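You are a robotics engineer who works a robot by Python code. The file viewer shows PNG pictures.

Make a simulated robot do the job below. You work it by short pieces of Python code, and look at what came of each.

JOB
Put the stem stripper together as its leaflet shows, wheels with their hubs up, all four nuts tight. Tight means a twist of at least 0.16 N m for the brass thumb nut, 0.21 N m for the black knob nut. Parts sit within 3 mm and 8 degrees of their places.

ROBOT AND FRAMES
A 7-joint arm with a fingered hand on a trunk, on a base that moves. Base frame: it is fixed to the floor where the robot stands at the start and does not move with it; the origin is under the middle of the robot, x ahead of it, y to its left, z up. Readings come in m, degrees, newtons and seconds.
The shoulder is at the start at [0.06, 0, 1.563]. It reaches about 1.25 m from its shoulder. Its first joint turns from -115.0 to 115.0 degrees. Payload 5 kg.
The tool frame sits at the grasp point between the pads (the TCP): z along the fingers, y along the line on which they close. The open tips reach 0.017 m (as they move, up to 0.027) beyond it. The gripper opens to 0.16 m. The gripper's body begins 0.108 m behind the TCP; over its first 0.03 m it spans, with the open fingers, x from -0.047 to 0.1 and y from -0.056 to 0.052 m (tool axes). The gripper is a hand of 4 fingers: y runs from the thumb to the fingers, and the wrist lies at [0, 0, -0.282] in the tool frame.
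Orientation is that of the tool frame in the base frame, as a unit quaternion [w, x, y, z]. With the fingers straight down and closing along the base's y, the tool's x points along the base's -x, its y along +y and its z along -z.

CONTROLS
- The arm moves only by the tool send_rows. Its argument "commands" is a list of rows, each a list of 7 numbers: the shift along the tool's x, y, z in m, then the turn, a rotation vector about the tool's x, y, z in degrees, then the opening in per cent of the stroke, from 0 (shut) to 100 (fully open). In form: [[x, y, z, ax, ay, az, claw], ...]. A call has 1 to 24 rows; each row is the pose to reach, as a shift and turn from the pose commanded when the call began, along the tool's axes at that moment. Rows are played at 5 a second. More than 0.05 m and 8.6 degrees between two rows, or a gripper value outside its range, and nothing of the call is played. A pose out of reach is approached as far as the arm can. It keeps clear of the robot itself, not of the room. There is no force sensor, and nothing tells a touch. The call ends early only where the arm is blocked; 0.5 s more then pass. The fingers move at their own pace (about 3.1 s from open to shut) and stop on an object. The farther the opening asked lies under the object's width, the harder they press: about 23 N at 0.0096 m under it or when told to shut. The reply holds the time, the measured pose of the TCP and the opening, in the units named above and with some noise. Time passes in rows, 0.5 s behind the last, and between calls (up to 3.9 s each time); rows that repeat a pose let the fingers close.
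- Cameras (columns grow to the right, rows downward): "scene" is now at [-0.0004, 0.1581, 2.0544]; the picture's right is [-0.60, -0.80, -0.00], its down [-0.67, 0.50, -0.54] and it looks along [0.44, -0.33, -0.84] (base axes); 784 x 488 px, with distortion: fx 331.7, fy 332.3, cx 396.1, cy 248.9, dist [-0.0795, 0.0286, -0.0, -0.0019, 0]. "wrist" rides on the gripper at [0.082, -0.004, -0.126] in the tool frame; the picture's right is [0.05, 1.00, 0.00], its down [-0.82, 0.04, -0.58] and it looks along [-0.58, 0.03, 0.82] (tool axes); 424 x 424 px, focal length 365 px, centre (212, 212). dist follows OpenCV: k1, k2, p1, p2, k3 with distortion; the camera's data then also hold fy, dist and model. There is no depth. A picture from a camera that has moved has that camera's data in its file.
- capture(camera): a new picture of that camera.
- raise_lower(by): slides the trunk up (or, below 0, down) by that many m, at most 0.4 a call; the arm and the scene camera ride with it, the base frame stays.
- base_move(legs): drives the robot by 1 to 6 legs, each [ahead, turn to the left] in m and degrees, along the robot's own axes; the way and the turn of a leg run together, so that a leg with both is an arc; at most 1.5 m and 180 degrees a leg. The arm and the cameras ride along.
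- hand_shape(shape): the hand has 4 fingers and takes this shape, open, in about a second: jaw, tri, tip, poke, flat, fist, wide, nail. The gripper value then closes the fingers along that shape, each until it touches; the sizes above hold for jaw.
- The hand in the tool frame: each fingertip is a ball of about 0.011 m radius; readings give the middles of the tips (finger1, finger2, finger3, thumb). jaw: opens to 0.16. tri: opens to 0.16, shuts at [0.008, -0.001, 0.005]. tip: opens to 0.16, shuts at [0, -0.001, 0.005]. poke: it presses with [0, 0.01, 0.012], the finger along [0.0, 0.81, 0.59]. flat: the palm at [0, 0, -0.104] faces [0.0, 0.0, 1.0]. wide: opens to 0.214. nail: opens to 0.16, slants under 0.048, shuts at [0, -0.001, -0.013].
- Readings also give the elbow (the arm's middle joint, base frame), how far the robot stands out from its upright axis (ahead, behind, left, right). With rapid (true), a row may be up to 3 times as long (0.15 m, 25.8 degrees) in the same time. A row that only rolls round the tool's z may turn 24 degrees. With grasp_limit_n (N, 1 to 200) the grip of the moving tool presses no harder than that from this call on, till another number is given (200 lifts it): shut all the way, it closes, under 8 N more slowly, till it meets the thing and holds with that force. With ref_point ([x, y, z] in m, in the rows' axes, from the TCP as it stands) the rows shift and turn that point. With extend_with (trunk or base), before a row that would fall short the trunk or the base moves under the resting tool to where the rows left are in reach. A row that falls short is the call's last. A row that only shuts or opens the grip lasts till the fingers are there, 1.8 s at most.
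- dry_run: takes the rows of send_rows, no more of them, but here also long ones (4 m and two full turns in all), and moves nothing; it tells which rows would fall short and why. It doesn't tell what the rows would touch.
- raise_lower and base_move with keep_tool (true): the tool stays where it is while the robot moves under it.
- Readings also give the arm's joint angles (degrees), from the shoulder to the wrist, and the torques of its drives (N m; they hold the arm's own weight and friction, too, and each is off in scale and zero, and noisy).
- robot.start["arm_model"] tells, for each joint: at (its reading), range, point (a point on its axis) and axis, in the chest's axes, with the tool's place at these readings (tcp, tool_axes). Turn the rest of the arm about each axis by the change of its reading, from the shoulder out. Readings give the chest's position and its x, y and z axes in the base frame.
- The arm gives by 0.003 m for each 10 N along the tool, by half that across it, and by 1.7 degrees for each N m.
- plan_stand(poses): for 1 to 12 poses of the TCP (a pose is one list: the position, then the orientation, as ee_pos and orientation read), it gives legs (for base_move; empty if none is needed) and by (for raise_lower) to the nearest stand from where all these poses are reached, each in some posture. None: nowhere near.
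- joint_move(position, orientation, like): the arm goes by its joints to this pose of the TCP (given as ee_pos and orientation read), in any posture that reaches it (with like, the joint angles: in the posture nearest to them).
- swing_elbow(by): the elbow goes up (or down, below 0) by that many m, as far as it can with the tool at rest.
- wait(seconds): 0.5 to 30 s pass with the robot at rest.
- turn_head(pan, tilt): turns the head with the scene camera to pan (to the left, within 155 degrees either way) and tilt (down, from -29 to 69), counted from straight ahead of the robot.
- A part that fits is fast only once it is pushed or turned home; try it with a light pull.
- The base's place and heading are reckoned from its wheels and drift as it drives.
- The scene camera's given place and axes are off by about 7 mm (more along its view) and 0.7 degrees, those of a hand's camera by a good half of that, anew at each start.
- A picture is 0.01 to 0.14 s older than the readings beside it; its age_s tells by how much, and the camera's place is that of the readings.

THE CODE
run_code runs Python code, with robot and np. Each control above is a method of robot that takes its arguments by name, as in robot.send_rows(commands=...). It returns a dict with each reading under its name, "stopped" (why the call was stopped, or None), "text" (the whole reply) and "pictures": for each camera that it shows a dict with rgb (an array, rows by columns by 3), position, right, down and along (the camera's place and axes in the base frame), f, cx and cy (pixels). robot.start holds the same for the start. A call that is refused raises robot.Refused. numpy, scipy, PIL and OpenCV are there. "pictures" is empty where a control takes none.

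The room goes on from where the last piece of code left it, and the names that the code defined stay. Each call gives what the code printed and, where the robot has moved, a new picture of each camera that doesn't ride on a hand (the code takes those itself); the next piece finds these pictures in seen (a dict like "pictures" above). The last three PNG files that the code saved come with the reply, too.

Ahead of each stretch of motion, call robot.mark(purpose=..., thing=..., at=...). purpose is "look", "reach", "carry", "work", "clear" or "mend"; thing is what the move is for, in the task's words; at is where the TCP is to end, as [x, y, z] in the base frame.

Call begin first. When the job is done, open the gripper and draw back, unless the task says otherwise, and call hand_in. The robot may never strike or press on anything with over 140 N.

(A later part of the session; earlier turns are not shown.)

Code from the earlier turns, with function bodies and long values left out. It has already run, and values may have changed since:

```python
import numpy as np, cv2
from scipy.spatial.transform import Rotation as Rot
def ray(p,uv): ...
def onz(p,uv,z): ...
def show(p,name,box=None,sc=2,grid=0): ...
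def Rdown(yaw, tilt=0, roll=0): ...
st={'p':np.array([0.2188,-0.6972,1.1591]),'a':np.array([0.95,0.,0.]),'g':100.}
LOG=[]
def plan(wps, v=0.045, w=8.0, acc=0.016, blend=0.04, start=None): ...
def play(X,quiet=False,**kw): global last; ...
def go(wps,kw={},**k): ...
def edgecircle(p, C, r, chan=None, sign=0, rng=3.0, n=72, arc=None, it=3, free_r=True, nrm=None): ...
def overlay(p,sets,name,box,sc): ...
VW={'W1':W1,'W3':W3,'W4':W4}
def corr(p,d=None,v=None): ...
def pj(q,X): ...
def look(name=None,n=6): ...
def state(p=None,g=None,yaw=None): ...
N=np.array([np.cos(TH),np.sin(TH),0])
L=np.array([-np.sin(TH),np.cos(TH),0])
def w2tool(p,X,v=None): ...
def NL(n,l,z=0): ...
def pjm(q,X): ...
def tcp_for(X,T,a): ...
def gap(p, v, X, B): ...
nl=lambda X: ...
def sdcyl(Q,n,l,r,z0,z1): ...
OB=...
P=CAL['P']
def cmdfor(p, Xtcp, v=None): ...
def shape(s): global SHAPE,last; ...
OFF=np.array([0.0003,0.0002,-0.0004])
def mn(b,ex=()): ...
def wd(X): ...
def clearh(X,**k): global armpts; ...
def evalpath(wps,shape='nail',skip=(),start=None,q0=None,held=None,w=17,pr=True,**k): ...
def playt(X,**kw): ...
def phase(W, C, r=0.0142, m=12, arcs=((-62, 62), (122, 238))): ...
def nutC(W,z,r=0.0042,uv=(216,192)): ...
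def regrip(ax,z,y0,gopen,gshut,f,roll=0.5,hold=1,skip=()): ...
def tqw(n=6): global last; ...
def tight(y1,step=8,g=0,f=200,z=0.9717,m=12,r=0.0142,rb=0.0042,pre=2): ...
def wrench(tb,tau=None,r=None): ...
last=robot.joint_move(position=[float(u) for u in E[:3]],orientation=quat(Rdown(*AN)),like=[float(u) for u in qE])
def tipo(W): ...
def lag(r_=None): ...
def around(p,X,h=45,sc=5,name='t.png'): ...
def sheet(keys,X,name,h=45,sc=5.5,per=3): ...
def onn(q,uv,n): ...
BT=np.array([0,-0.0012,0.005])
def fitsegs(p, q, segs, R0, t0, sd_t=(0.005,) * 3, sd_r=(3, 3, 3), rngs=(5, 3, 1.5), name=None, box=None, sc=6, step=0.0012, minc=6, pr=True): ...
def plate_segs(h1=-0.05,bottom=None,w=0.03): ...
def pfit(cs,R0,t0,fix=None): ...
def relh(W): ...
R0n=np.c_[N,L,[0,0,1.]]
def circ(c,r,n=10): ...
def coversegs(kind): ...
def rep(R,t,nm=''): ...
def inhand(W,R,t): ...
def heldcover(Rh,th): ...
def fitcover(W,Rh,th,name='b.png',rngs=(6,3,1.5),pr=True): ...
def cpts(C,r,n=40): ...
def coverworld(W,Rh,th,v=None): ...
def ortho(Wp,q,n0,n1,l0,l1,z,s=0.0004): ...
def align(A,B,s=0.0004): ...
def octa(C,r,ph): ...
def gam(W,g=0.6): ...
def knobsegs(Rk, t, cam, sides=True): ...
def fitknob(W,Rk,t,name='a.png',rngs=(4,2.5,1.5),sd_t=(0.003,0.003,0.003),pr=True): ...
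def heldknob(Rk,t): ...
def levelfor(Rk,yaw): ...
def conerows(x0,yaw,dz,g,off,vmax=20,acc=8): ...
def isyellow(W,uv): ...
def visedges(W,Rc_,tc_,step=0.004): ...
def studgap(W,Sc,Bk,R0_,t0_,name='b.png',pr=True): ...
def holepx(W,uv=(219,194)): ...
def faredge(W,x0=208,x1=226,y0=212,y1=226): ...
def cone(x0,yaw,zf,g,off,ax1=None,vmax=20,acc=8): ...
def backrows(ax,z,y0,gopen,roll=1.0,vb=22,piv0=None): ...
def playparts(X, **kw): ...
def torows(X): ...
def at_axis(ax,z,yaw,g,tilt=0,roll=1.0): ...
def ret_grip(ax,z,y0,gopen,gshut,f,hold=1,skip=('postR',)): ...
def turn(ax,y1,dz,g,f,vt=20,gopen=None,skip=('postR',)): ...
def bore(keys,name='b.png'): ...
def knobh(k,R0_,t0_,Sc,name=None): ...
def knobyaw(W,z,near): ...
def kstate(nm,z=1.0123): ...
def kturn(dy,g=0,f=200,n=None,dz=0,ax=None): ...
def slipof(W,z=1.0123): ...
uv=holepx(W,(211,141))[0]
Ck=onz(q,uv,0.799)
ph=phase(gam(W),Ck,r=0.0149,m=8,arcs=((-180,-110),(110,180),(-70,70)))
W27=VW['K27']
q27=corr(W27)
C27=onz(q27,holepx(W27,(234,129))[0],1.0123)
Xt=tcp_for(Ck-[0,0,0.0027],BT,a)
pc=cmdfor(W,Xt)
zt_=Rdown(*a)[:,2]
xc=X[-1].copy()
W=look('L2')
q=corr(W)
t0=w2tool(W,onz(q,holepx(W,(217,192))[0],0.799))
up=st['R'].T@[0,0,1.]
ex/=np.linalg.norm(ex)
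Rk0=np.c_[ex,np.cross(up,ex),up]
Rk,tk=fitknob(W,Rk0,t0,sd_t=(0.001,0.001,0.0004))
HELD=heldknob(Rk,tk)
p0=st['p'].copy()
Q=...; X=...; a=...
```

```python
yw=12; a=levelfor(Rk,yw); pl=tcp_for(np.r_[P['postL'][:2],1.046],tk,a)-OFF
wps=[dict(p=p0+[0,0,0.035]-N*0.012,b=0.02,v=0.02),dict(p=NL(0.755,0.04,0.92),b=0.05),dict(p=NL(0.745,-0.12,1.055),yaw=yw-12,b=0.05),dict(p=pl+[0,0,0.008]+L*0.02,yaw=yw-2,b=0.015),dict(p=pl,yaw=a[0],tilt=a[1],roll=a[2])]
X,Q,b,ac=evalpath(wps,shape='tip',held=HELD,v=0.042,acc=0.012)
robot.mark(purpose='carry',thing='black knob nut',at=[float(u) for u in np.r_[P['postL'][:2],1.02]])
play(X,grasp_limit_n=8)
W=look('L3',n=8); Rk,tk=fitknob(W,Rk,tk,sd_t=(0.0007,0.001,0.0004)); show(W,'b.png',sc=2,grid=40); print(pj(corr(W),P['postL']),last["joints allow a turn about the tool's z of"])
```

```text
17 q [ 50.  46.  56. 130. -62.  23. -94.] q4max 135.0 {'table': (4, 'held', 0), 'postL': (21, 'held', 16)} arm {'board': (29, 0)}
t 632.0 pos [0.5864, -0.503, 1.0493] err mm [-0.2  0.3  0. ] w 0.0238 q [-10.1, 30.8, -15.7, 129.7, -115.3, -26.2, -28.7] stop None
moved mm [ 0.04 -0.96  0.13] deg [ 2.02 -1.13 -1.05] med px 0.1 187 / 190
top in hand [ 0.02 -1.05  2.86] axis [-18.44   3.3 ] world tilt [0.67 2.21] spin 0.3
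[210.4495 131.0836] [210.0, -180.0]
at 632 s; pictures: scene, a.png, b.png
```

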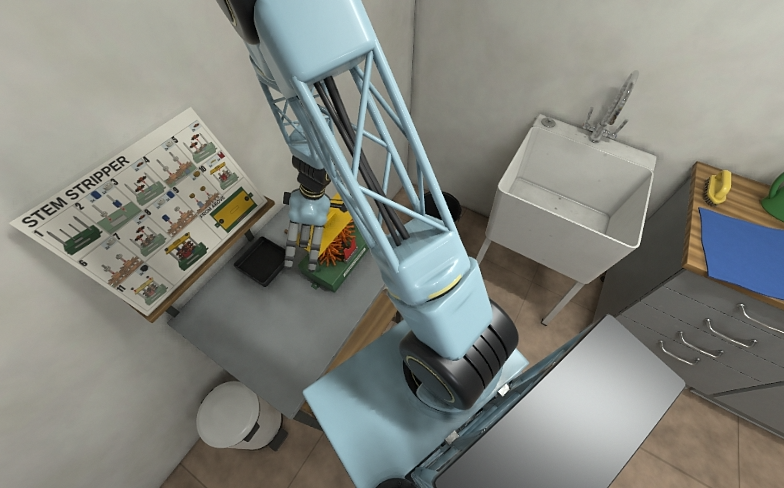

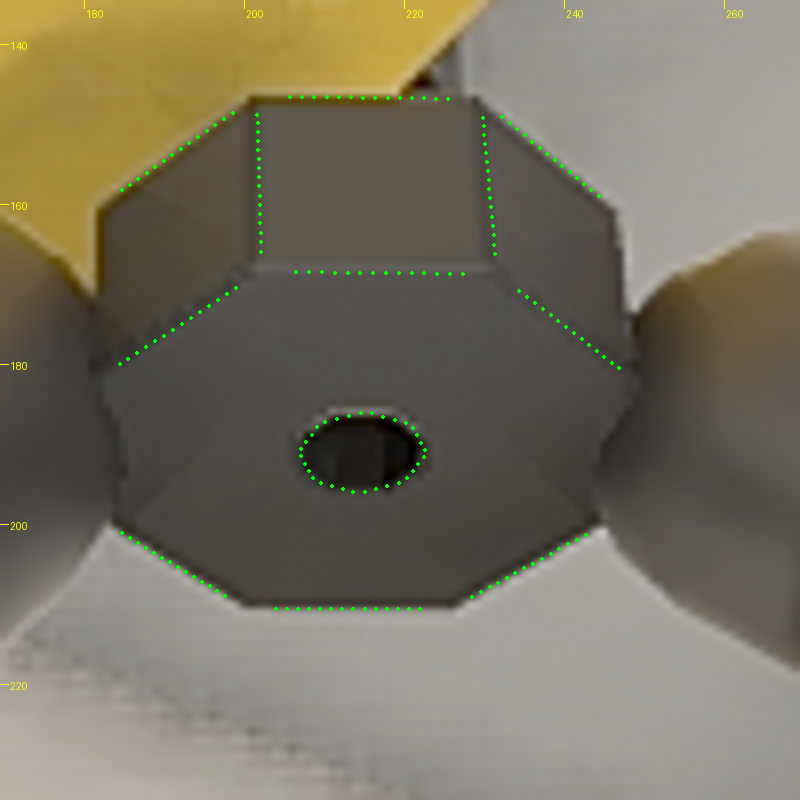

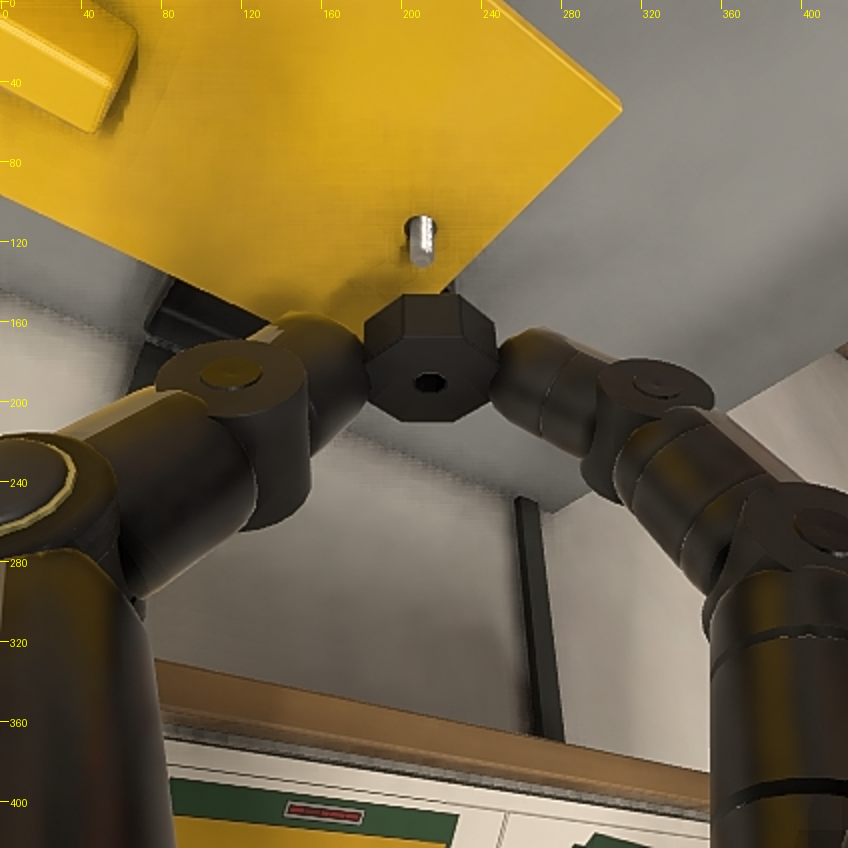

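```python
W=VW['L3']; q=corr(W); R0c=Rot.from_euler('z',0.1,degrees=True).as_matrix()@R0n; t0c=NL(0.7321,-0.3567,0.9944)
S=visedges(W,R0c,t0c); R3,t3=fitsegs(W,q,S,R0c,t0c,sd_t=(0.002,0.002,0.0006),sd_r=(0.15,0.15,0.2),rngs=(3,1.5,1),name='b.png',box=(0,0,330,180),sc=3.6); rep(R3,t3)
zt=(t3+R3@[0,0.103,0.0137])[2]; e3=edgecircle(q,np.r_[P['postL'][:2],zt],0.002,sign=0,rng=1.5,free_r=False); SLc=R3.T@(e3['C']-t3); print(nl(e3['C']),SLc.round(4),e3['uv'])
hL=t3+R3@[0,0.103,0]
overlay(W,[(e3['e'],(0,255,0)),(pjm(q,cpts(hL,0.004)),(255,0,0)),(pjm(q,cpts(np.r_[e3['C'][:2],hL[2]],0.003)),(0,0,255))],'a.png',(190,98,232,140),18)
Bk=tk+Rk@[0,0,-0.018]; print((Bk*1000).round(2)); g_=gap(W,None,e3['C'],Bk); print(levelfor(Rk,12))
```

```text
moved mm [-0.14 -0.41  0.52] deg [ 0.13 -0.03 -0.22] med px 0.09 117 / 117
 centre n 0.7320 l -0.3571 z 0.9949 rot about n,l,z [ 0.13 -0.03 -0.12] holeR n 0.7317 l -0.4601 z 0.9947 holeL n 0.7322 l -0.2541 z 0.9951
n 0.7328 l -0.2537 z 1.0088 [0.0007 0.1034 0.0137] [209.9648 132.5444]
[ 5.81 -2.09 19.87]
gap mm [  0.91  -1.27 -18.85]
(12, np.float64(18.80837197543663), np.float64(3.297658683476045))
at 632 s; pictures: b.png, a.png
```

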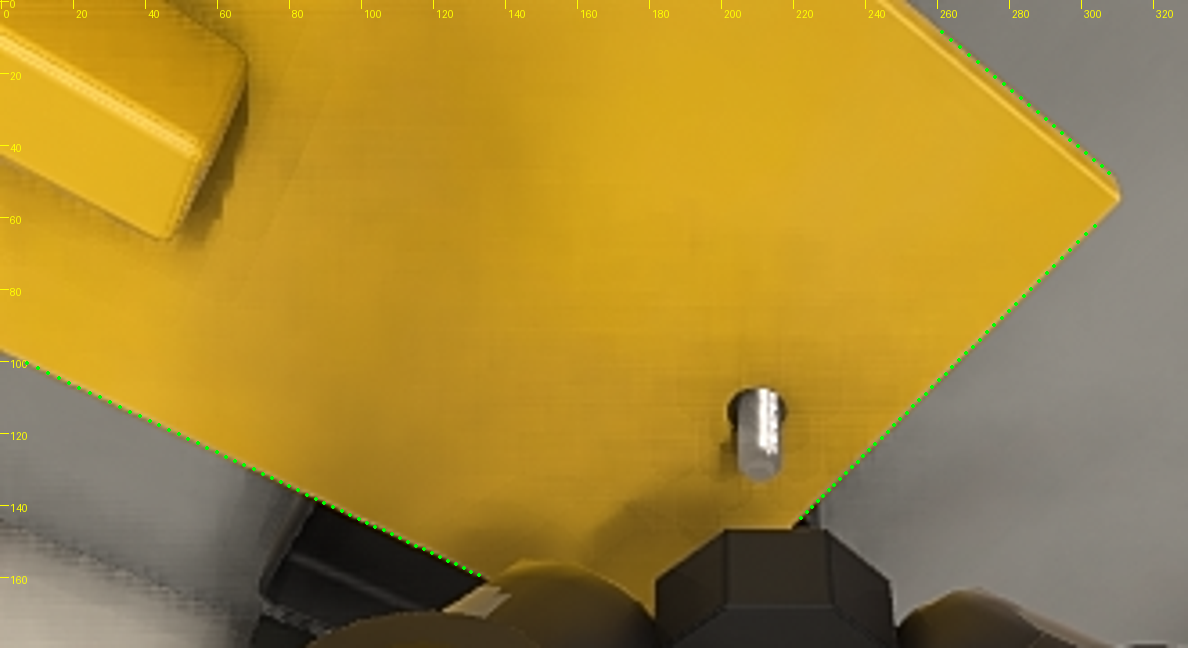

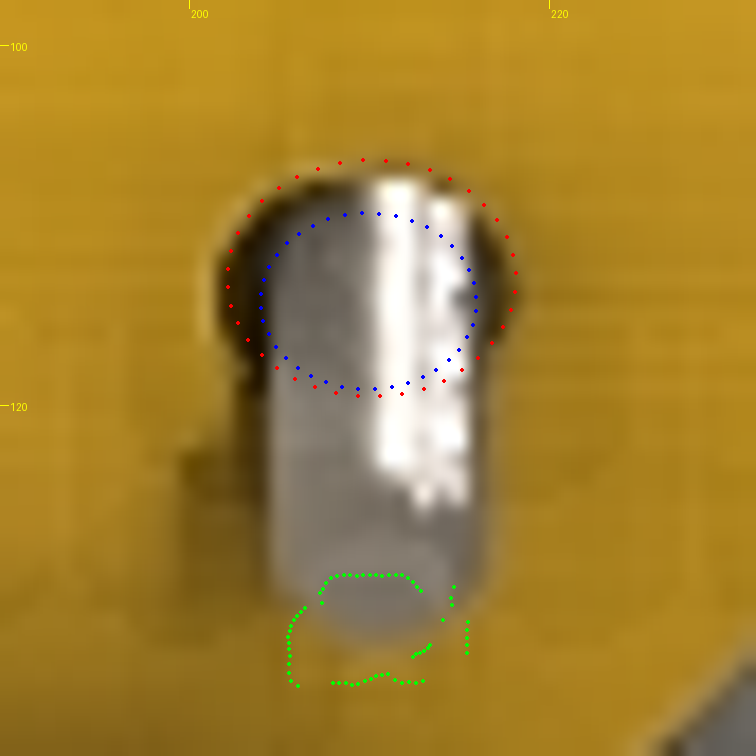

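```python
def silsegs(W,R_,t_,th_=0.004):
    q=corr(W); camo=R_.T@(q['position']-t_); out=[]
    for a_,b_ in visedges(W,R_,t_):
        nin=np.cross([0,0,1],b_-a_); nin/=np.linalg.norm(nin); dz=np.array([0,0,-th_]) if (camo-a_)@nin<0 else np.zeros(3); out.append((a_+dz,b_+dz))
    return out
def yel(W):
    im=W['rgb'].astype(np.float32); c=np.clip((im[...,0]-im[...,2])*2.0,0,110); V=dict(W); V['rgb']=np.repeat(c[...,None],3,2).astype(np.uint8); return V
def coverfit(W,R_,t_,name=None,pr=True):
    q=corr(W); S=silsegs(W,R_,t_); R,t=fitsegs(W,q,S,R_,t_,sd_t=(0.002,0.002,0.0006),sd_r=(0.15,0.15,0.2),rngs=(2.2,1.2,0.8),name=name,box=(0,0,380,260),sc=3,pr=pr) ; return R,t
Ry,ty=fitsegs(yel(W),q,silsegs(W,R0c,t0c),R0c,t0c,sd_t=(0.002,0.002,0.0006),sd_r=(0.15,0.15,0.2),rngs=(5,3,2)); rep(Ry,ty)
R3,t3=coverfit(W,Ry,ty,'b.png'); rep(R3,t3)
zt=(t3+R3@[0,0.103,0.0137])[2]; ST=onz(q,(210.3,130.6),zt); SLc=R3.T@(ST-t3); print(nl(ST),SLc.round(4)); hL=t3+R3@[0,0.103,0]
overlay(W,[(pjm(q,cpts(ST,0.002)),(0,255,0)),(pjm(q,cpts(hL,0.004)),(255,0,0))],'a.png',(190,98,232,140),18)
g_=gap(W,None,ST,Bk)
```

```text
moved mm [0.83 0.32 0.46] deg [ 0.    0.02 -0.14] med px 0.1 117 / 117
 centre n 0.7329 l -0.3564 z 0.9949 rot about n,l,z [ 0.    0.02 -0.04] holeR n 0.7329 l -0.4594 z 0.9949 holeL n 0.7330 l -0.2534 z 0.9949
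moved mm [ 0.21 -0.09 -1.04] deg [ 0.06  0.07 -0.21] med px 0.09 119 / 120
 centre n 0.7331 l -0.3565 z 0.9938 rot about n,l,z [ 0.06  0.09 -0.24] holeR n 0.7327 l -0.4595 z 0.9937 holeL n 0.7336 l -0.2535 z 0.9939
n 0.7326 l -0.2537 z 1.0076 [-0.001   0.1028  0.0137]
gap mm [  0.69  -1.15 -20.06]
at 632 s; pictures: b.png, a.png
```

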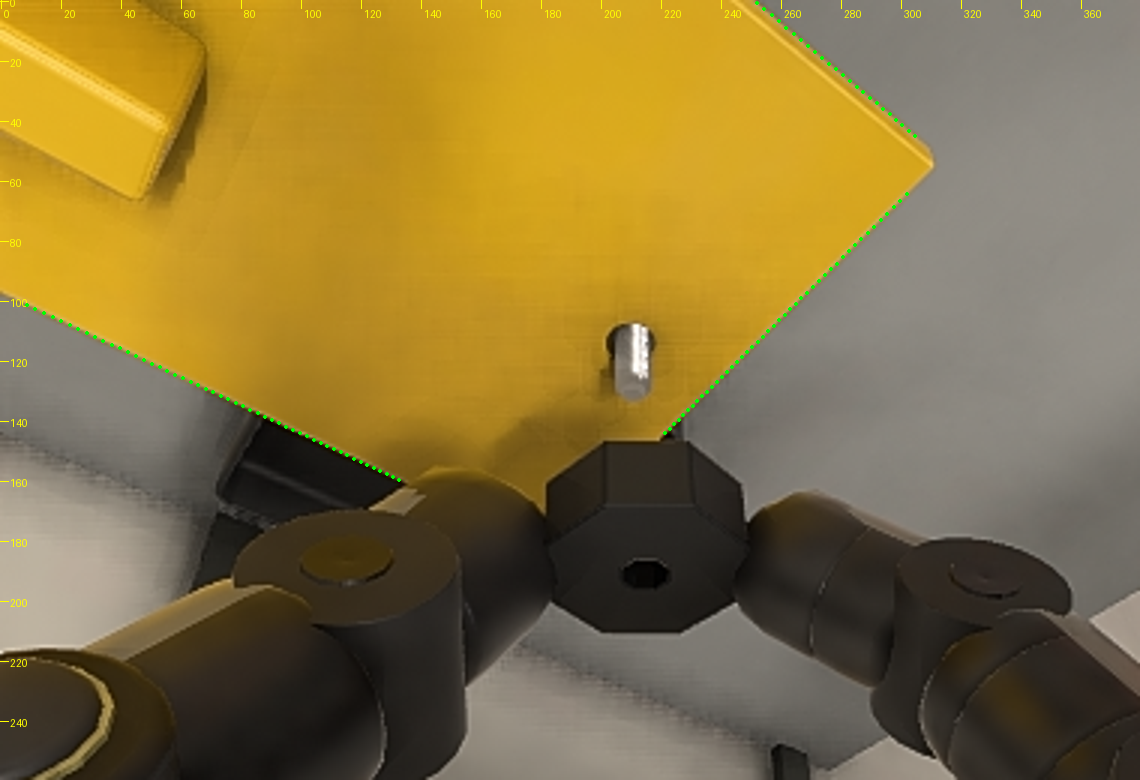

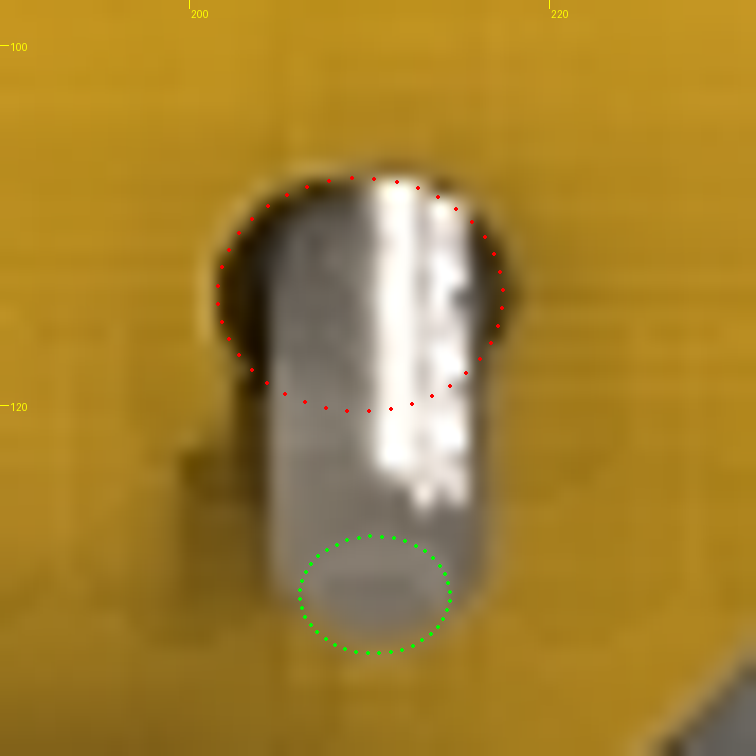

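```python
a=(12,18.5,3.0); Bk=tk+Rk@[0,0,-0.018]
pc=st['p']+st['R']@Bk+g_+[0,0,0.0022]-Rdown(*a)@Bk
go([dict(p=pc,tilt=a[1],roll=a[2],v=0.012)],kw=dict(grasp_limit_n=8),acc=0.008)
W=look('L4',n=8); Rk4,tk4=fitknob(W,Rk,tk,sd_t=(0.0005,0.001,0.0003)); q=corr(W)
Ry,ty=fitsegs(yel(W),q,silsegs(W,R3,t3),R3,t3+[0,0,0.0003],sd_t=(0.002,0.002,0.0004),sd_r=(0.1,0.1,0.1),rngs=(5,3,2)); R4,t4=coverfit(W,Ry,ty,'b.png'); rep(R4,t4)
g_=gap(W,None,t4+R4@SLc,tk4+Rk4@[0,0,-0.018]); gap(W,None,P['postL'],tk4+Rk4@[0,0,-0.018])
```

```text
t 633.0 pos [0.5883, -0.5042, 1.0312] err mm [ 1.1  0.9 -0.3] w 0.0238 q [-7.6, 33.4, -13.9, 128.8, -112.5, -27.4, -32.1] stop None
moved mm [-0.09 -0.06 -0.1 ] deg [0.16 0.24 0.08] med px 0.11 187 / 190
top in hand [-0.04 -1.    2.98] axis [-18.21   3.45] world tilt [-0.03  0.46] spin 0.2
moved mm [-0.27  0.41  1.83] deg [ 0.05 -0.15  0.09] med px 0.1 96 / 96
moved mm [ 0.28 -0.09 -0.71] deg [-0.02  0.09 -0.14] med px 0.0 97 / 99
 centre n 0.7332 l -0.3562 z 0.9952 rot about n,l,z [ 0.1   0.04 -0.29] holeR n 0.7326 l -0.4592 z 0.9951 holeL n 0.7337 l -0.2532 z 0.9954
gap mm [-0.69 -1.46 -2.07]
gap mm [-1.02 -1.68 -3.03]
at 633 s; pictures: scene, a.png, b.png
```

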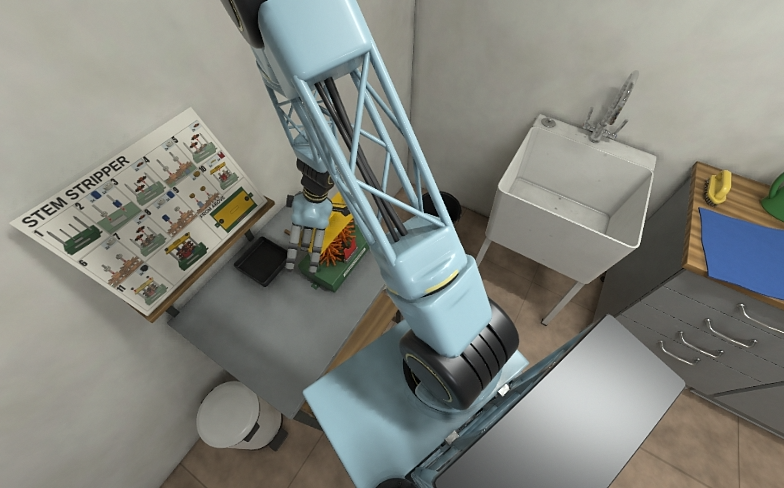

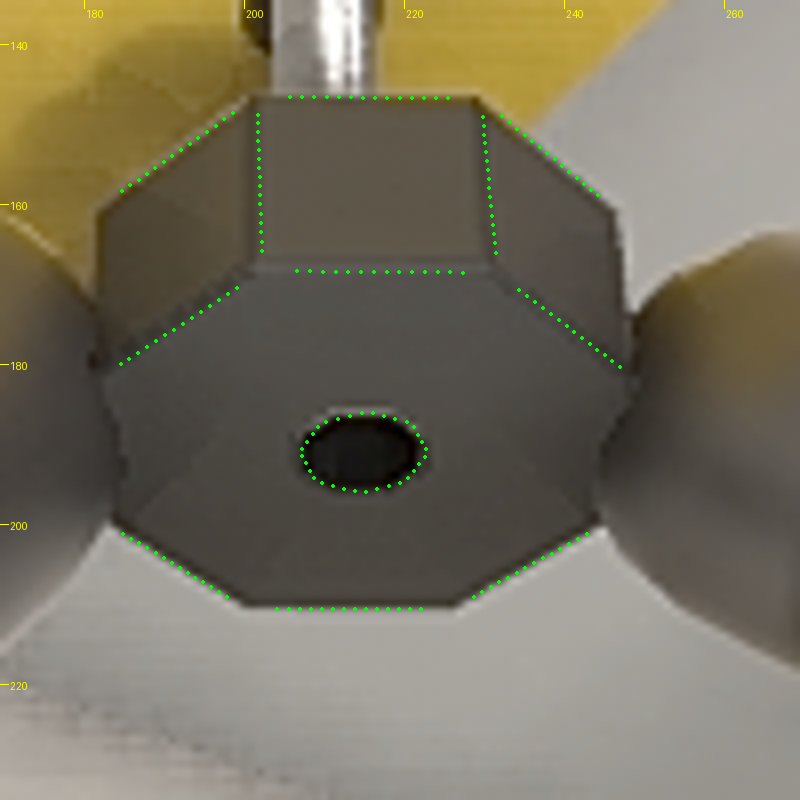

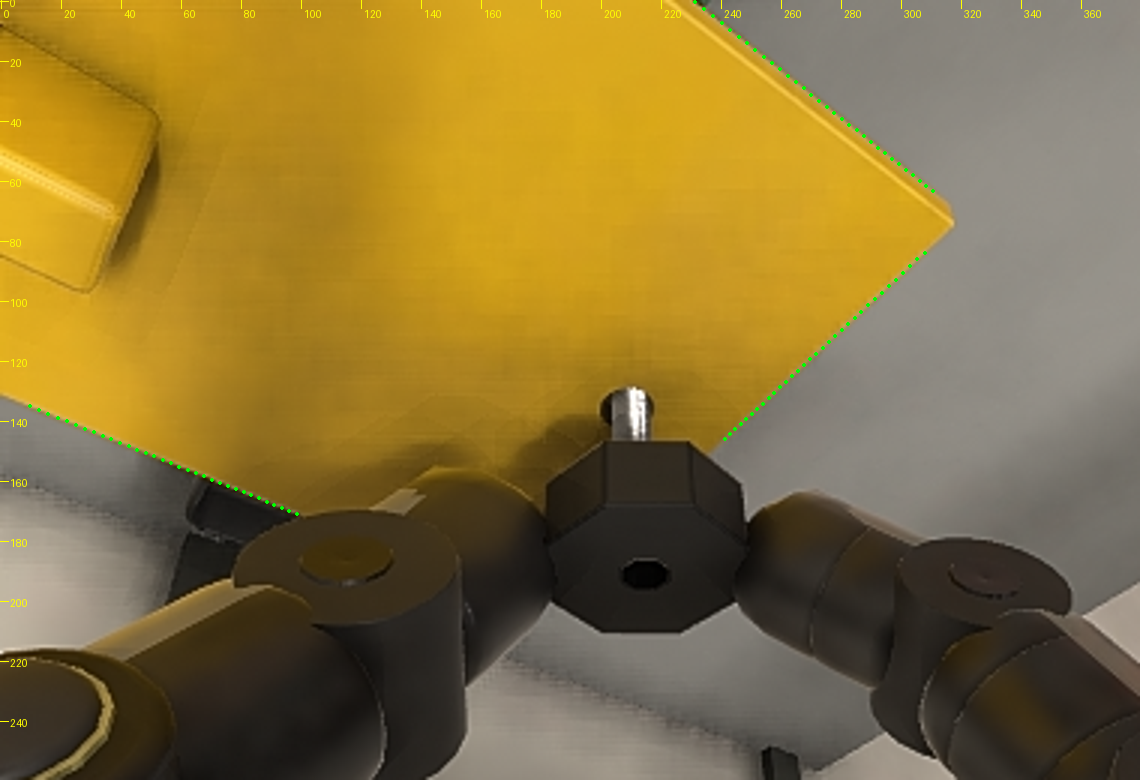

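```python
Rk,tk=Rk4,tk4
p1=st['p']+np.array([-0.0008,-0.0014,0])
play(np.array([state(p=p1-[0,0,d]) for d in(0.0003,0.0015,0.0035,0.0058,0.0072)]),grasp_limit_n=8)
def lstate(nm,R_,t_):
    W=look(nm,n=8); Rk_,tk_=fitknob(W,Rk,tk,sd_t=(0.0005,0.001,0.0005)); q=corr(W)
    Ry,ty=fitsegs(yel(W),q,silsegs(W,R_,t_),R_,t_,sd_t=(0.002,0.002,0.0004),sd_r=(0.1,0.1,0.1),rngs=(5,3,2),pr=False); R,t=coverfit(W,Ry,ty,pr=False); rep(R,t)
    g=gap(W,None,t+R@SLc,tk_+Rk_@[0,0,-0.018]); print(holepx(W,(214,191)),last['fingertips'][1],last['fingertips'][3],last['joint torques']); return g,Rk_,tk_
g_,Rk5,tk5=lstate('L5',R3,t3+[0,0,0.0005]); print(holepx(VW['L4'],(214,191)))
```

```text
t 634.4 pos [0.5883, -0.506, 1.0238] err mm [ 1.9  0.5 -0.5] w 0.0239 q [-6.9, 34.2, -13.4, 128.6, -111.5, -27.1, -33.5] stop None
moved mm [-0.2  -0.33 -0.33] deg [0.55 3.32 0.3 ] med px 0.22 182 / 190
top in hand [-0.12 -0.69  3.38] axis [-15.02   4.  ] world tilt [-3.39  0.31] spin -0.3
 centre n 0.7320 l -0.3576 z 0.9947 rot about n,l,z [ 0.06  0.11 -0.34] holeR n 0.7313 l -0.4606 z 0.9945 holeL n 0.7326 l -0.2546 z 0.9948
gap mm [-0.93  0.35  5.2 ]
(array([215.02, 191.35]), 127.2) [0.0007, 0.0225, 0.0073] [0.0, -0.0261, 0.0049] [-0.36, -30.3, -1.8, -7.99, 0.19, -0.54, -0.1]
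(array([214.64, 191.37]), 119.4)
at 634 s; pictures: scene, a.png
```

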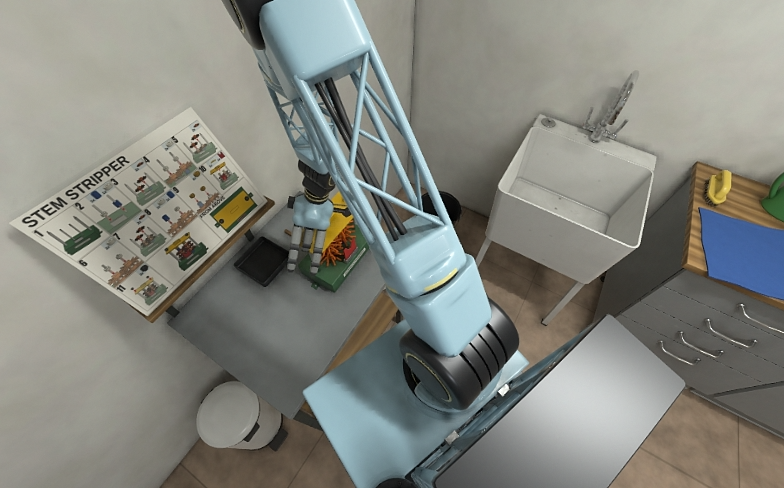

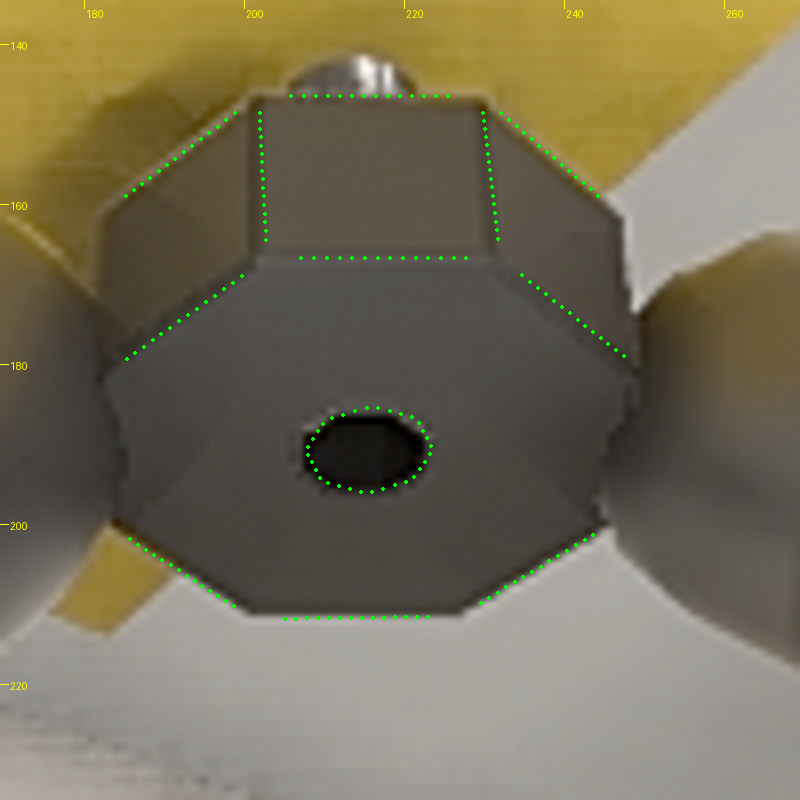

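```python
Rk,tk=Rk5,tk5; Bk=tk+Rk@[0,0,-0.016]; a1=np.array([12,15.5,3.4]); b0=st['p']+st['R']@Bk; X=[]
for u,d in((0.4,0.0005),(0.8,0.0015),(1,0.003),(1,0.0042),(1,0.005)):
    a_=st['a']+(a1-st['a'])*u; X.append(np.r_[b0-[0,0,d]-Rdown(*a_)@Bk,a_,st['g']])
play(np.array(X),grasp_limit_n=8)
g_,Rk6,tk6=lstate('L6',R3,t3+[0,0,0.0005])
```

```text
t 635.7 pos [0.5871, -0.506, 1.0191] err mm [-0.3  0.5 -0.2] w 0.0239 q [-10.5, 35.0, -16.0, 127.5, -116.1, -27.1, -27.3] stop None
moved mm [-0.06 -0.39  0.22] deg [ 0.31 -0.92 -0.75] med px 0.26 189 / 190
top in hand [-0.22 -0.29  3.21] axis [-15.91   4.32] world tilt [0.46 1.04] spin 0.5
 centre n 0.7320 l -0.3566 z 0.9954 rot about n,l,z [ 0.11  0.06 -0.31] holeR n 0.7315 l -0.4596 z 0.9952 holeL n 0.7326 l -0.2536 z 0.9956
gap mm [-0.46 -0.27  9.87]
(array([216.54, 191.39]), 119.2) [0.0007, 0.0225, 0.0073] [-0.0001, -0.0252, 0.0031] [0.69, -32.01, -3.94, -8.07, -0.06, 0.16, -0.03]
at 636 s; pictures: scene, a.png
```

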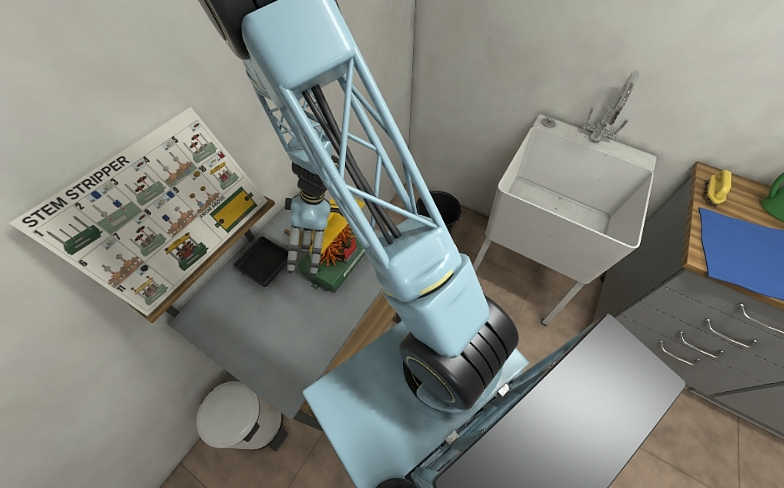

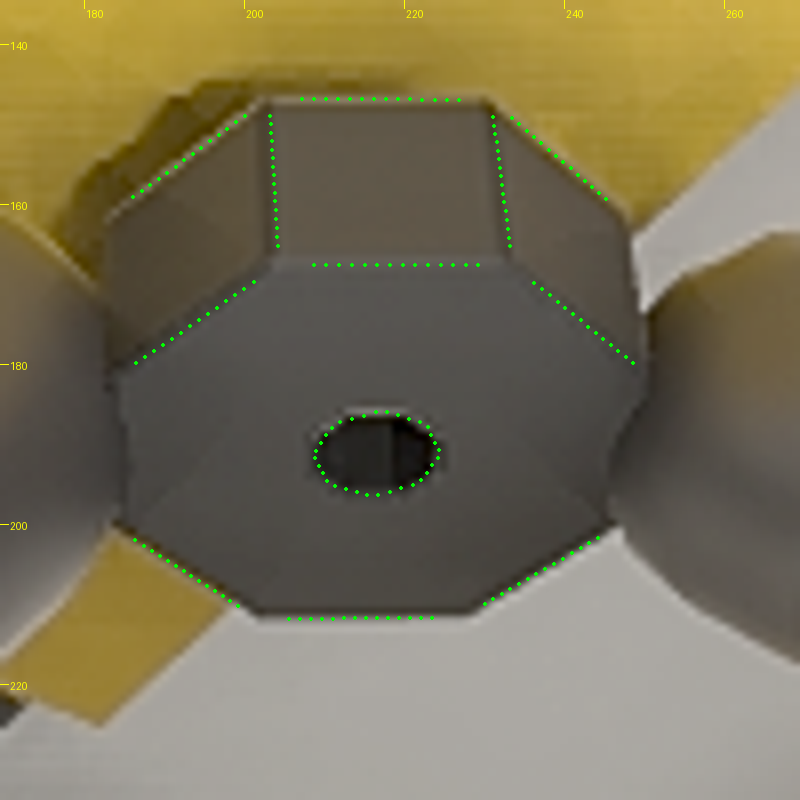

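```python
AXL=NL(0.7325,-0.2539,1.0)
for y_hi,y_lo in((170,-190),(185,-175),(150,-210)):
    Xd=[at_axis(AXL,1.045,40,18,5,1),at_axis(AXL,1.045,70,18,0,1)]+[at_axis(AXL,1.019,y,18,0,1) for y in np.r_[np.linspace(100,y_hi,4),np.linspace(y_hi,y_lo,13)[1:]]]
    rows=[]; prev=np.zeros(3)
    for x in Xd:
        d=st['R'].T@(x[:3]-st['p']); rv=Rot.from_matrix(st['R'].T@Rdown(*x[3:6])).as_rotvec(degrees=True); n_=np.linalg.norm(rv)
        rv=min((rv*(1+k*360/n_) for k in(-1,0,1)),key=lambda c:np.linalg.norm(c-prev)); prev=rv; rows.append([float(u) for u in(*d,*rv,x[6])])
    print(y_hi,y_lo,robot.dry_run(commands=rows)['text'][:500])
print([(round(s['a'][0]),r['joint angles']) for s,r in LOG if 380<r['time']<505 and 'joint angles' in r][::3])
```

```text
170 -190 would fall short: row 18 (row 18: joint 7 at its end (1 is at the shoulder); short by 0.0 m and 3.0 degrees; another posture of the arm reaches the last pose; with extend_with the robot looks for a place from which the rows are in reach)
fingertips at the last pose, as now bent (base frame): [[0.6, -0.614, 1.023], [0.585, -0.526, 1.012], [0.54, -0.603, 1.022], [0.593, -0.48, 1.014]]
185 -175 every row is in reach
fingertips at the last pose, as now bent (base frame): [[0.627, -0.607, 1.023], [0.59, -0.526, 1.012], [0.568, -0.612, 1.022], [0.586, -0.479, 1.014]]
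150 -210 would fall short: row 18 (row 18: joint 7 at its end (1 is at the shoulder); short by 0.002 m and 23.0 degrees; another posture of the arm reaches the last pose; with extend_with the robot looks for a place from which the rows are in reach)
fingertips at the last pose, as now bent (base frame): [[0.562, -0.611, 1.023], [0.578, -0.523, 1.012], [0.51, -0.581, 1.021], [0.601, -0.483, 1.014]]
[(-171, [-43.5, 61.2, -58.0, 119.4, -103.9, -49.9, 154.7]), (-171, [-43.8, 62.0, -58.8, 119.5, -103.2, -50.7, 154.2]), (-146, [-42.3, 60.4, -56.7, 119.5, -104.6, -48.6, 129.2]), (-170, [-43.9, 62.1, -58.7, 119.7, -102.8, -50.4, 152.4]), (-170, [-44.3, 61.3, -59.8, 119.6, -104.2, -51.1, 153.6]), (-210, [4.0, 67.7, -7.2, 86.3, 12.5, 26.2, 58.3]), (-54, [29.9, 44.6, 26.2, 114.4, -36.3, 29.2, -57.6]), (-186, [3.6, 42.2, -5.7, 114.6, 9.6, 23.3, 36.1]), (-186, [4.2, 42.1, -5.0, 114.7, 8.4, 23.0, 37.1]), (-186, [4.5, 42.3, -4.6, 114.5, 7.7, 23.2, 37.7]), (-186, [4.4, 42.6, -5.1, 114.8, 8.7, 22.8, 36.3])]
at 636 s; pictures: scene
```

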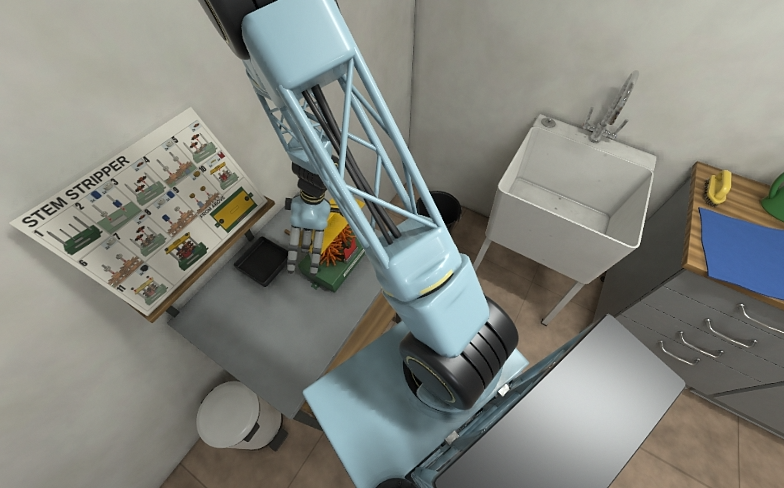

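```python
for sh,g in(('tip',38),('tip',20),('jaw',38)):
    out=[]
    for y in range(185,-186,-15):
        b=clearh(np.array([at_axis(AXL,1.0155,y,g)]),shape=sh,skip=('postL',)); out.append((y,round(b['board'][0]*1000),round(b['cover'][0]*1000)))
    print(sh,g,out)
```

```text
tip 38 [(185, 63, 5), (170, 59, 3), (155, 56, 5), (140, 58, 3), (125, 64, 5), (110, 66, 4), (95, 56, 4), (80, 51, 4), (65, 49, 4), (50, 53, 4), (35, 60, 4), (20, 71, 4), (5, 76, 4), (-10, 84, 4), (-25, 85, 4), (-40, 60, 4), (-55, 37, 4), (-70, 22, 4), (-85, 14, 4), (-100, 13, 4), (-115, 14, 4), (-130, 12, 4), (-145, 17, 4), (-160, 37, 5), (-175, 63, 5)]
tip 20 [(185, 63, -1), (170, 59, -10), (155, 56, 5), (140, 58, -11), (125, 64, 4), (110, 70, 4), (95, 62, 4), (80, 57, 4), (65, 56, 4), (50, 59, 4), (35, 66, 4), (20, 71, 4), (5, 76, 4), (-10, 84, 4), (-25, 85, 4), (-40, 60, 4), (-55, 37, 4), (-70, 22, 4), (-85, 14, 4), (-100, 13, 4), (-115, 14, 4), (-130, 12, 4), (-145, 17, 4), (-160, 37, 4), (-175, 63, -1)]
jaw 38 [(185, 65, 5), (170, 59, 5), (155, 56, 5), (140, 58, 5), (125, 64, 5), (110, 66, 4), (95, 56, 4), (80, 51, 4), (65, 49, 4), (50, 53, 4), (35, 60, 4), (20, 71, 4), (5, 76, 4), (-10, 84, 4), (-25, 88, 4), (-40, 75, 4), (-55, 65, 4), (-70, 59, 4), (-85, 58, 4), (-100, 60, 4), (-115, 63, 4), (-130, 59, 4), (-145, 58, 4), (-160, 62, 5), (-175, 65, 5)]
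at 636 s; pictures: none, as the robot has not moved
```

```python
OB['knobL']=lambda Q:sdcyl(Q,0.7325,-0.2538,0.015,0.994,1.0166)
x1=at_axis(AXL,1.043,50,60)
xo=state(g=40); X1=plan([dict(p=st['p']+[0,0,0.014],g=46,yaw=18,tilt=12,b=0.008),dict(p=x1[:3],yaw=50,tilt=0,roll=1,g=70)],start=dict(p=st['p'],a=st['a'],g=40/1.6)); print(len(X1),mn(clearh(X1,shape='tip',skip=('postL',))),mn(clearh(np.array([at_axis(AXL,1.043,50,160)]),shape='jaw')))
robot.mark(purpose='reach',thing='black knob nut',at=[float(u) for u in np.r_[AXL[:2],1.019]])
play(np.vstack([[xo],X1]),grasp_limit_n=8)
W=look('L7',n=6); show(gam(W),'a.png',box=(110,50,330,250),sc=4)
shape('jaw'); print(last['joint angles'],last["joints allow a turn about the tool's z of"])
```

```text
8 knobL-f2 5 board-th 9
t 638.8 pos [0.5887, -0.5056, 1.0412] err mm [-0.  -0.2 -1.8] w 0.069 q [-29.5, 36.1, -29.8, 122.4, -145.6, -31.1, -29.9] stop None
Traceback (most recent call last):
  File "code282", line 7, in <module>
    shape('jaw'); print(last['joint angles'],last["joints allow a turn about the tool's z of"])
                                             ~~~~^^^^^^^^^^^^^^^^^^^^^^^^^^^^^^^^^^^^^^^^^^^^^
KeyError: "joints allow a turn about the tool's z of"
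at 640 s; pictures: scene, a.png
```

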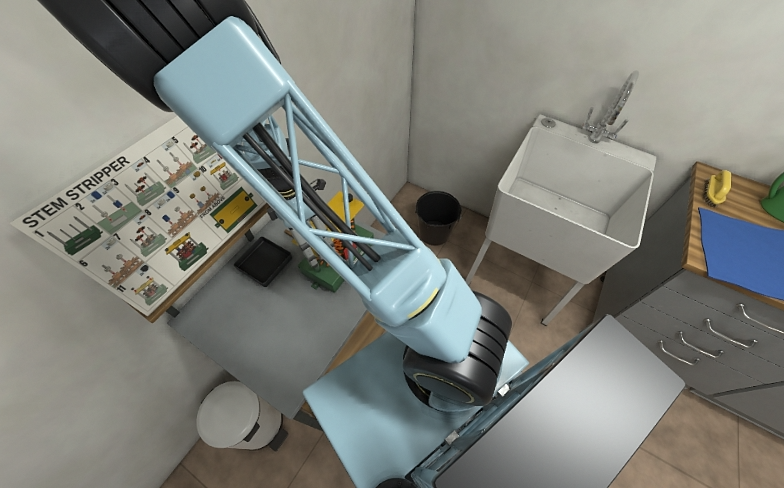

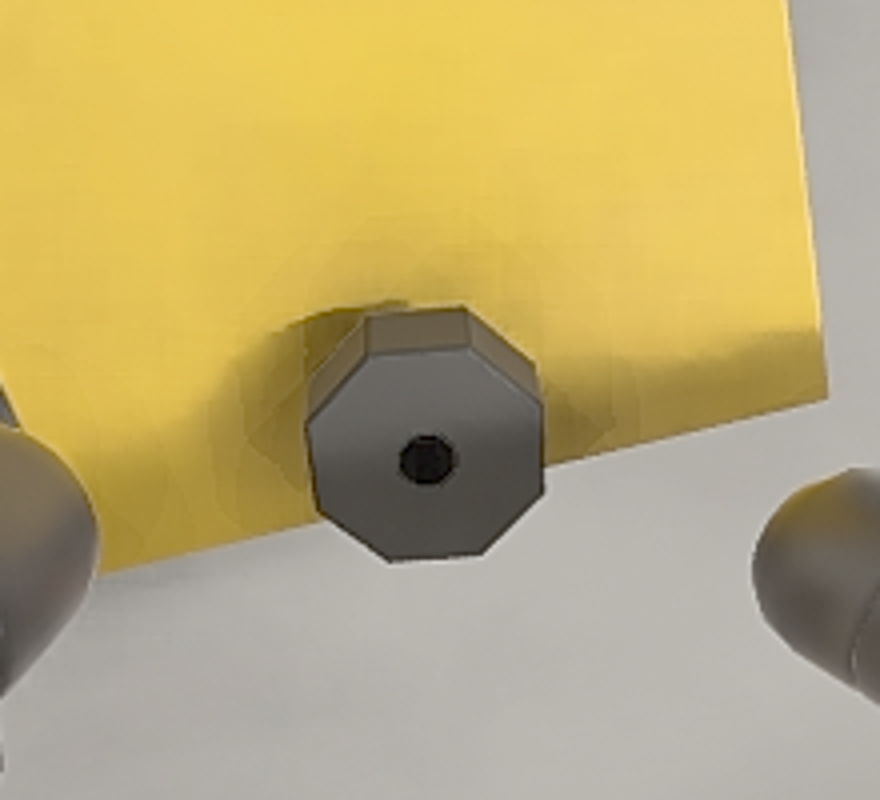

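```python
print(last['text'][:700])
W=VW['L7']; q=corr(W); Ry,ty=fitsegs(yel(W),q,silsegs(W,R3,t3),R3,t3+[0,0,0.0005],sd_t=(0.002,0.002,0.0004),sd_r=(0.1,0.1,0.1),rngs=(5,3,2),pr=False); R7_,t7_=coverfit(W,Ry,ty,pr=False); rep(R7_,t7_)
def knobh2(W,Sc,uv=(217,192),name=None):
    q=corr(W); R_,t_=R3,t3+[0,0,0.0005]
    Ry,ty=fitsegs(yel(W),q,silsegs(W,R_,t_),R_,t_,sd_t=(0.002,0.002,0.0004),sd_r=(0.1,0.1,0.1),rngs=(5,3,2),pr=False); R,t=coverfit(W,Ry,ty,name=name,pr=False)
    ax=t+R@Sc; o,v=ray(q,holepx(W,uv)[0]); s=((ax-o)[:2]@v[:2])/(v[:2]@v[:2]); Xk=o+v*s
    print('knob top above cover %.2f'%((Xk[2]-(t+R@[Sc[0],Sc[1],0])[2])*1000),'side miss %.2f'%(np.linalg.norm((Xk-ax)[:2])*1000),'axis',nl(ax))
knobh2(W,SLc,(217,165))
C=onz(q,holepx(W,(217,165))[0],1.0164); ph=phase(gam(W),C,r=0.0149,m=8,arcs=((-180,180),)); print(nl(C),ph,ph[0]+22.5+135)
y0=186; ys=[50,50,52,58,70,86,103,120,137,153,167,178,184,186]; gs=np.maximum(160-10*np.arange(1,15),38); zs=[1.043]*9+[1.041,1.038,1.034,1.030,1.026]
X=np.array([at_axis(AXL,z,y,g) for y,g,z in zip(ys,gs,zs)]+[at_axis(AXL,z,y0,38) for z in(1.022,1.0195,1.0188)])
Xc=X.copy(); Xc[:,6]=np.r_[[100]*2,X[:-2,6]]
for i in range(len(X)): b=clearh(Xc[i:i+1],shape='jaw',skip=('postL',)); print(i,[(k,round(b[k][0]*1000)) for k in('board','cover','knobL')])
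```

```text
time: 639.7
ee_pos: [0.5888, -0.5056, 1.0411]
orientation: [-0.004, -0.422, 0.906, 0.008]
grip_width: 0.1601
shape: jaw
fingertips: [[0.0305, 0.0915, 0.0055], [-0.0004, 0.0885, 0.007], [-0.03, 0.092, 0.0058], [-0.0005, -0.0889, 0.0062]]
joint angles: [-29.5, 36.1, -29.8, 122.4, -145.6, -31.1, -29.8]
joint torques: [0.37, -30.6, -3.36, -8.81, -0.15, -0.2, -0.24]
elbow: [0.4828, -0.2724, 1.7009]
trunk travel left (down, up): [-0.678, 0.312]
robot x, y, heading: [0.1311, -0.1255, -43.7]
stands out: [0.698, 0.31, 0.35, 0.35]
chest position: [0.1299, -0.1269, 1.3239]
chest axes: [[0.7224, -0.6915, -0.0001], [0.6915, 0.7224, -0.0001], [0.0002, 0.0, 1.0]]
head pan, tilt: [-36.8, 57.0]
 centre n 0.7338 l -0.3576 z 0.9949 rot about n,l,z [ 0.09  0.07 -0.39] holeR n 0.7331 l -0.4606 z 0.9947 holeL n 0.7345 l -0.2546 z 0.9951
knob top above cover 23.33 side miss 0.18 axis n 0.7335 l -0.2549 z 1.0088
n 0.7335 l -0.2538 z 1.0164 (np.float64(34.9), np.float64(14.88), np.float64(-9.85)) 192.4
0 [('board', 9), ('cover', 44), ('knobL', 68)]
1 [('board', 9), ('cover', 44), ('knobL', 68)]
2 [('board', 12), ('cover', 41), ('knobL', 63)]
3 [('board', 13), ('cover', 40), ('knobL', 58)]
4 [('board', 15), ('cover', 38), ('knobL', 53)]
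5 [('board', 23), ('cover', 33), ('knobL', 49)]
6 [('board', 39), ('cover', 28), ('knobL', 44)]
7 [('board', 60), ('cover', 14), ('knobL', 39)]
8 [('board', 81), ('cover', 15), ('knobL', 35)]
9 [('board', 77), ('cover', 20), ('knobL', 29)]
10 [('board', 76), ('cover', 22), ('knobL', 24)]
11 [('board', 74), ('cover', 18), ('knobL', 17)]
12 [('board', 69), ('cover', 17), ('knobL', 11)]
13 [('board', 69), ('cover', 15), ('knobL', 5)]
14 [('board', 69), ('cover', 11), ('knobL', 4)]
15 [('board', 68), ('cover', 9), ('knobL', 4)]
16 [('board', 68), ('cover', 8), ('knobL', 4)]
at 640 s; pictures: none, as the robot has not moved
```

```python
ys=[50,57,71,90,110,130,149,166,178,184,186]; gs=[124,114,104,94,84,74,64,54,44,38,38]; zs=[1.043]*6+[1.042,1.040,1.037,1.033,1.028]
X=np.array([at_axis(AXL,z,y,g) for y,g,z in zip(ys,gs,zs)]+[at_axis(AXL,z,y0,38) for z in(1.023,1.020,1.019)])
Xc=X.copy(); Xc[:,6]=np.r_[[X[0,6]]*2,X[:-2,6]]; b=clearh(Xc,shape='jaw',skip=('postL',)); print([(k,round(b[k][0]*1000)) for k in('board','cover','knobL')])
xc=X[-1].copy(); xc[6]=20/1.6
playt(np.vstack([X,[xc]*3]),grasp_limit_n=8)
W=look('L8',n=8); print(last['fingertips'],holepx(W,(217,192))); knobh2(W,SLc,name='b.png'); show(gam(W),'a.png',box=(140,110,300,260),sc=5)
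```

```text
[('board', 17), ('cover', 8), ('knobL', 4)]
refused: row 8 steps farther than a row can; nothing moved
t 645.2 pos [0.5877, -0.5028, 1.0173] err mm [-0.4  1.5 -1.7] w 0.0221 q [-19.0, 35.3, -16.3, 124.0, -157.2, -22.5, -155.1] stop None
[[0.0307, 0.0209, 0.0052], [-0.0004, 0.0245, 0.007], [-0.0299, 0.0189, 0.0052], [0.0007, -0.0231, 0.0034]] (array([221.36, 190.76]), 204.9)
knob top above cover 21.20 side miss 0.19 axis n 0.7329 l -0.2530 z 1.0082
at 645 s; pictures: scene, b.png, a.png
```

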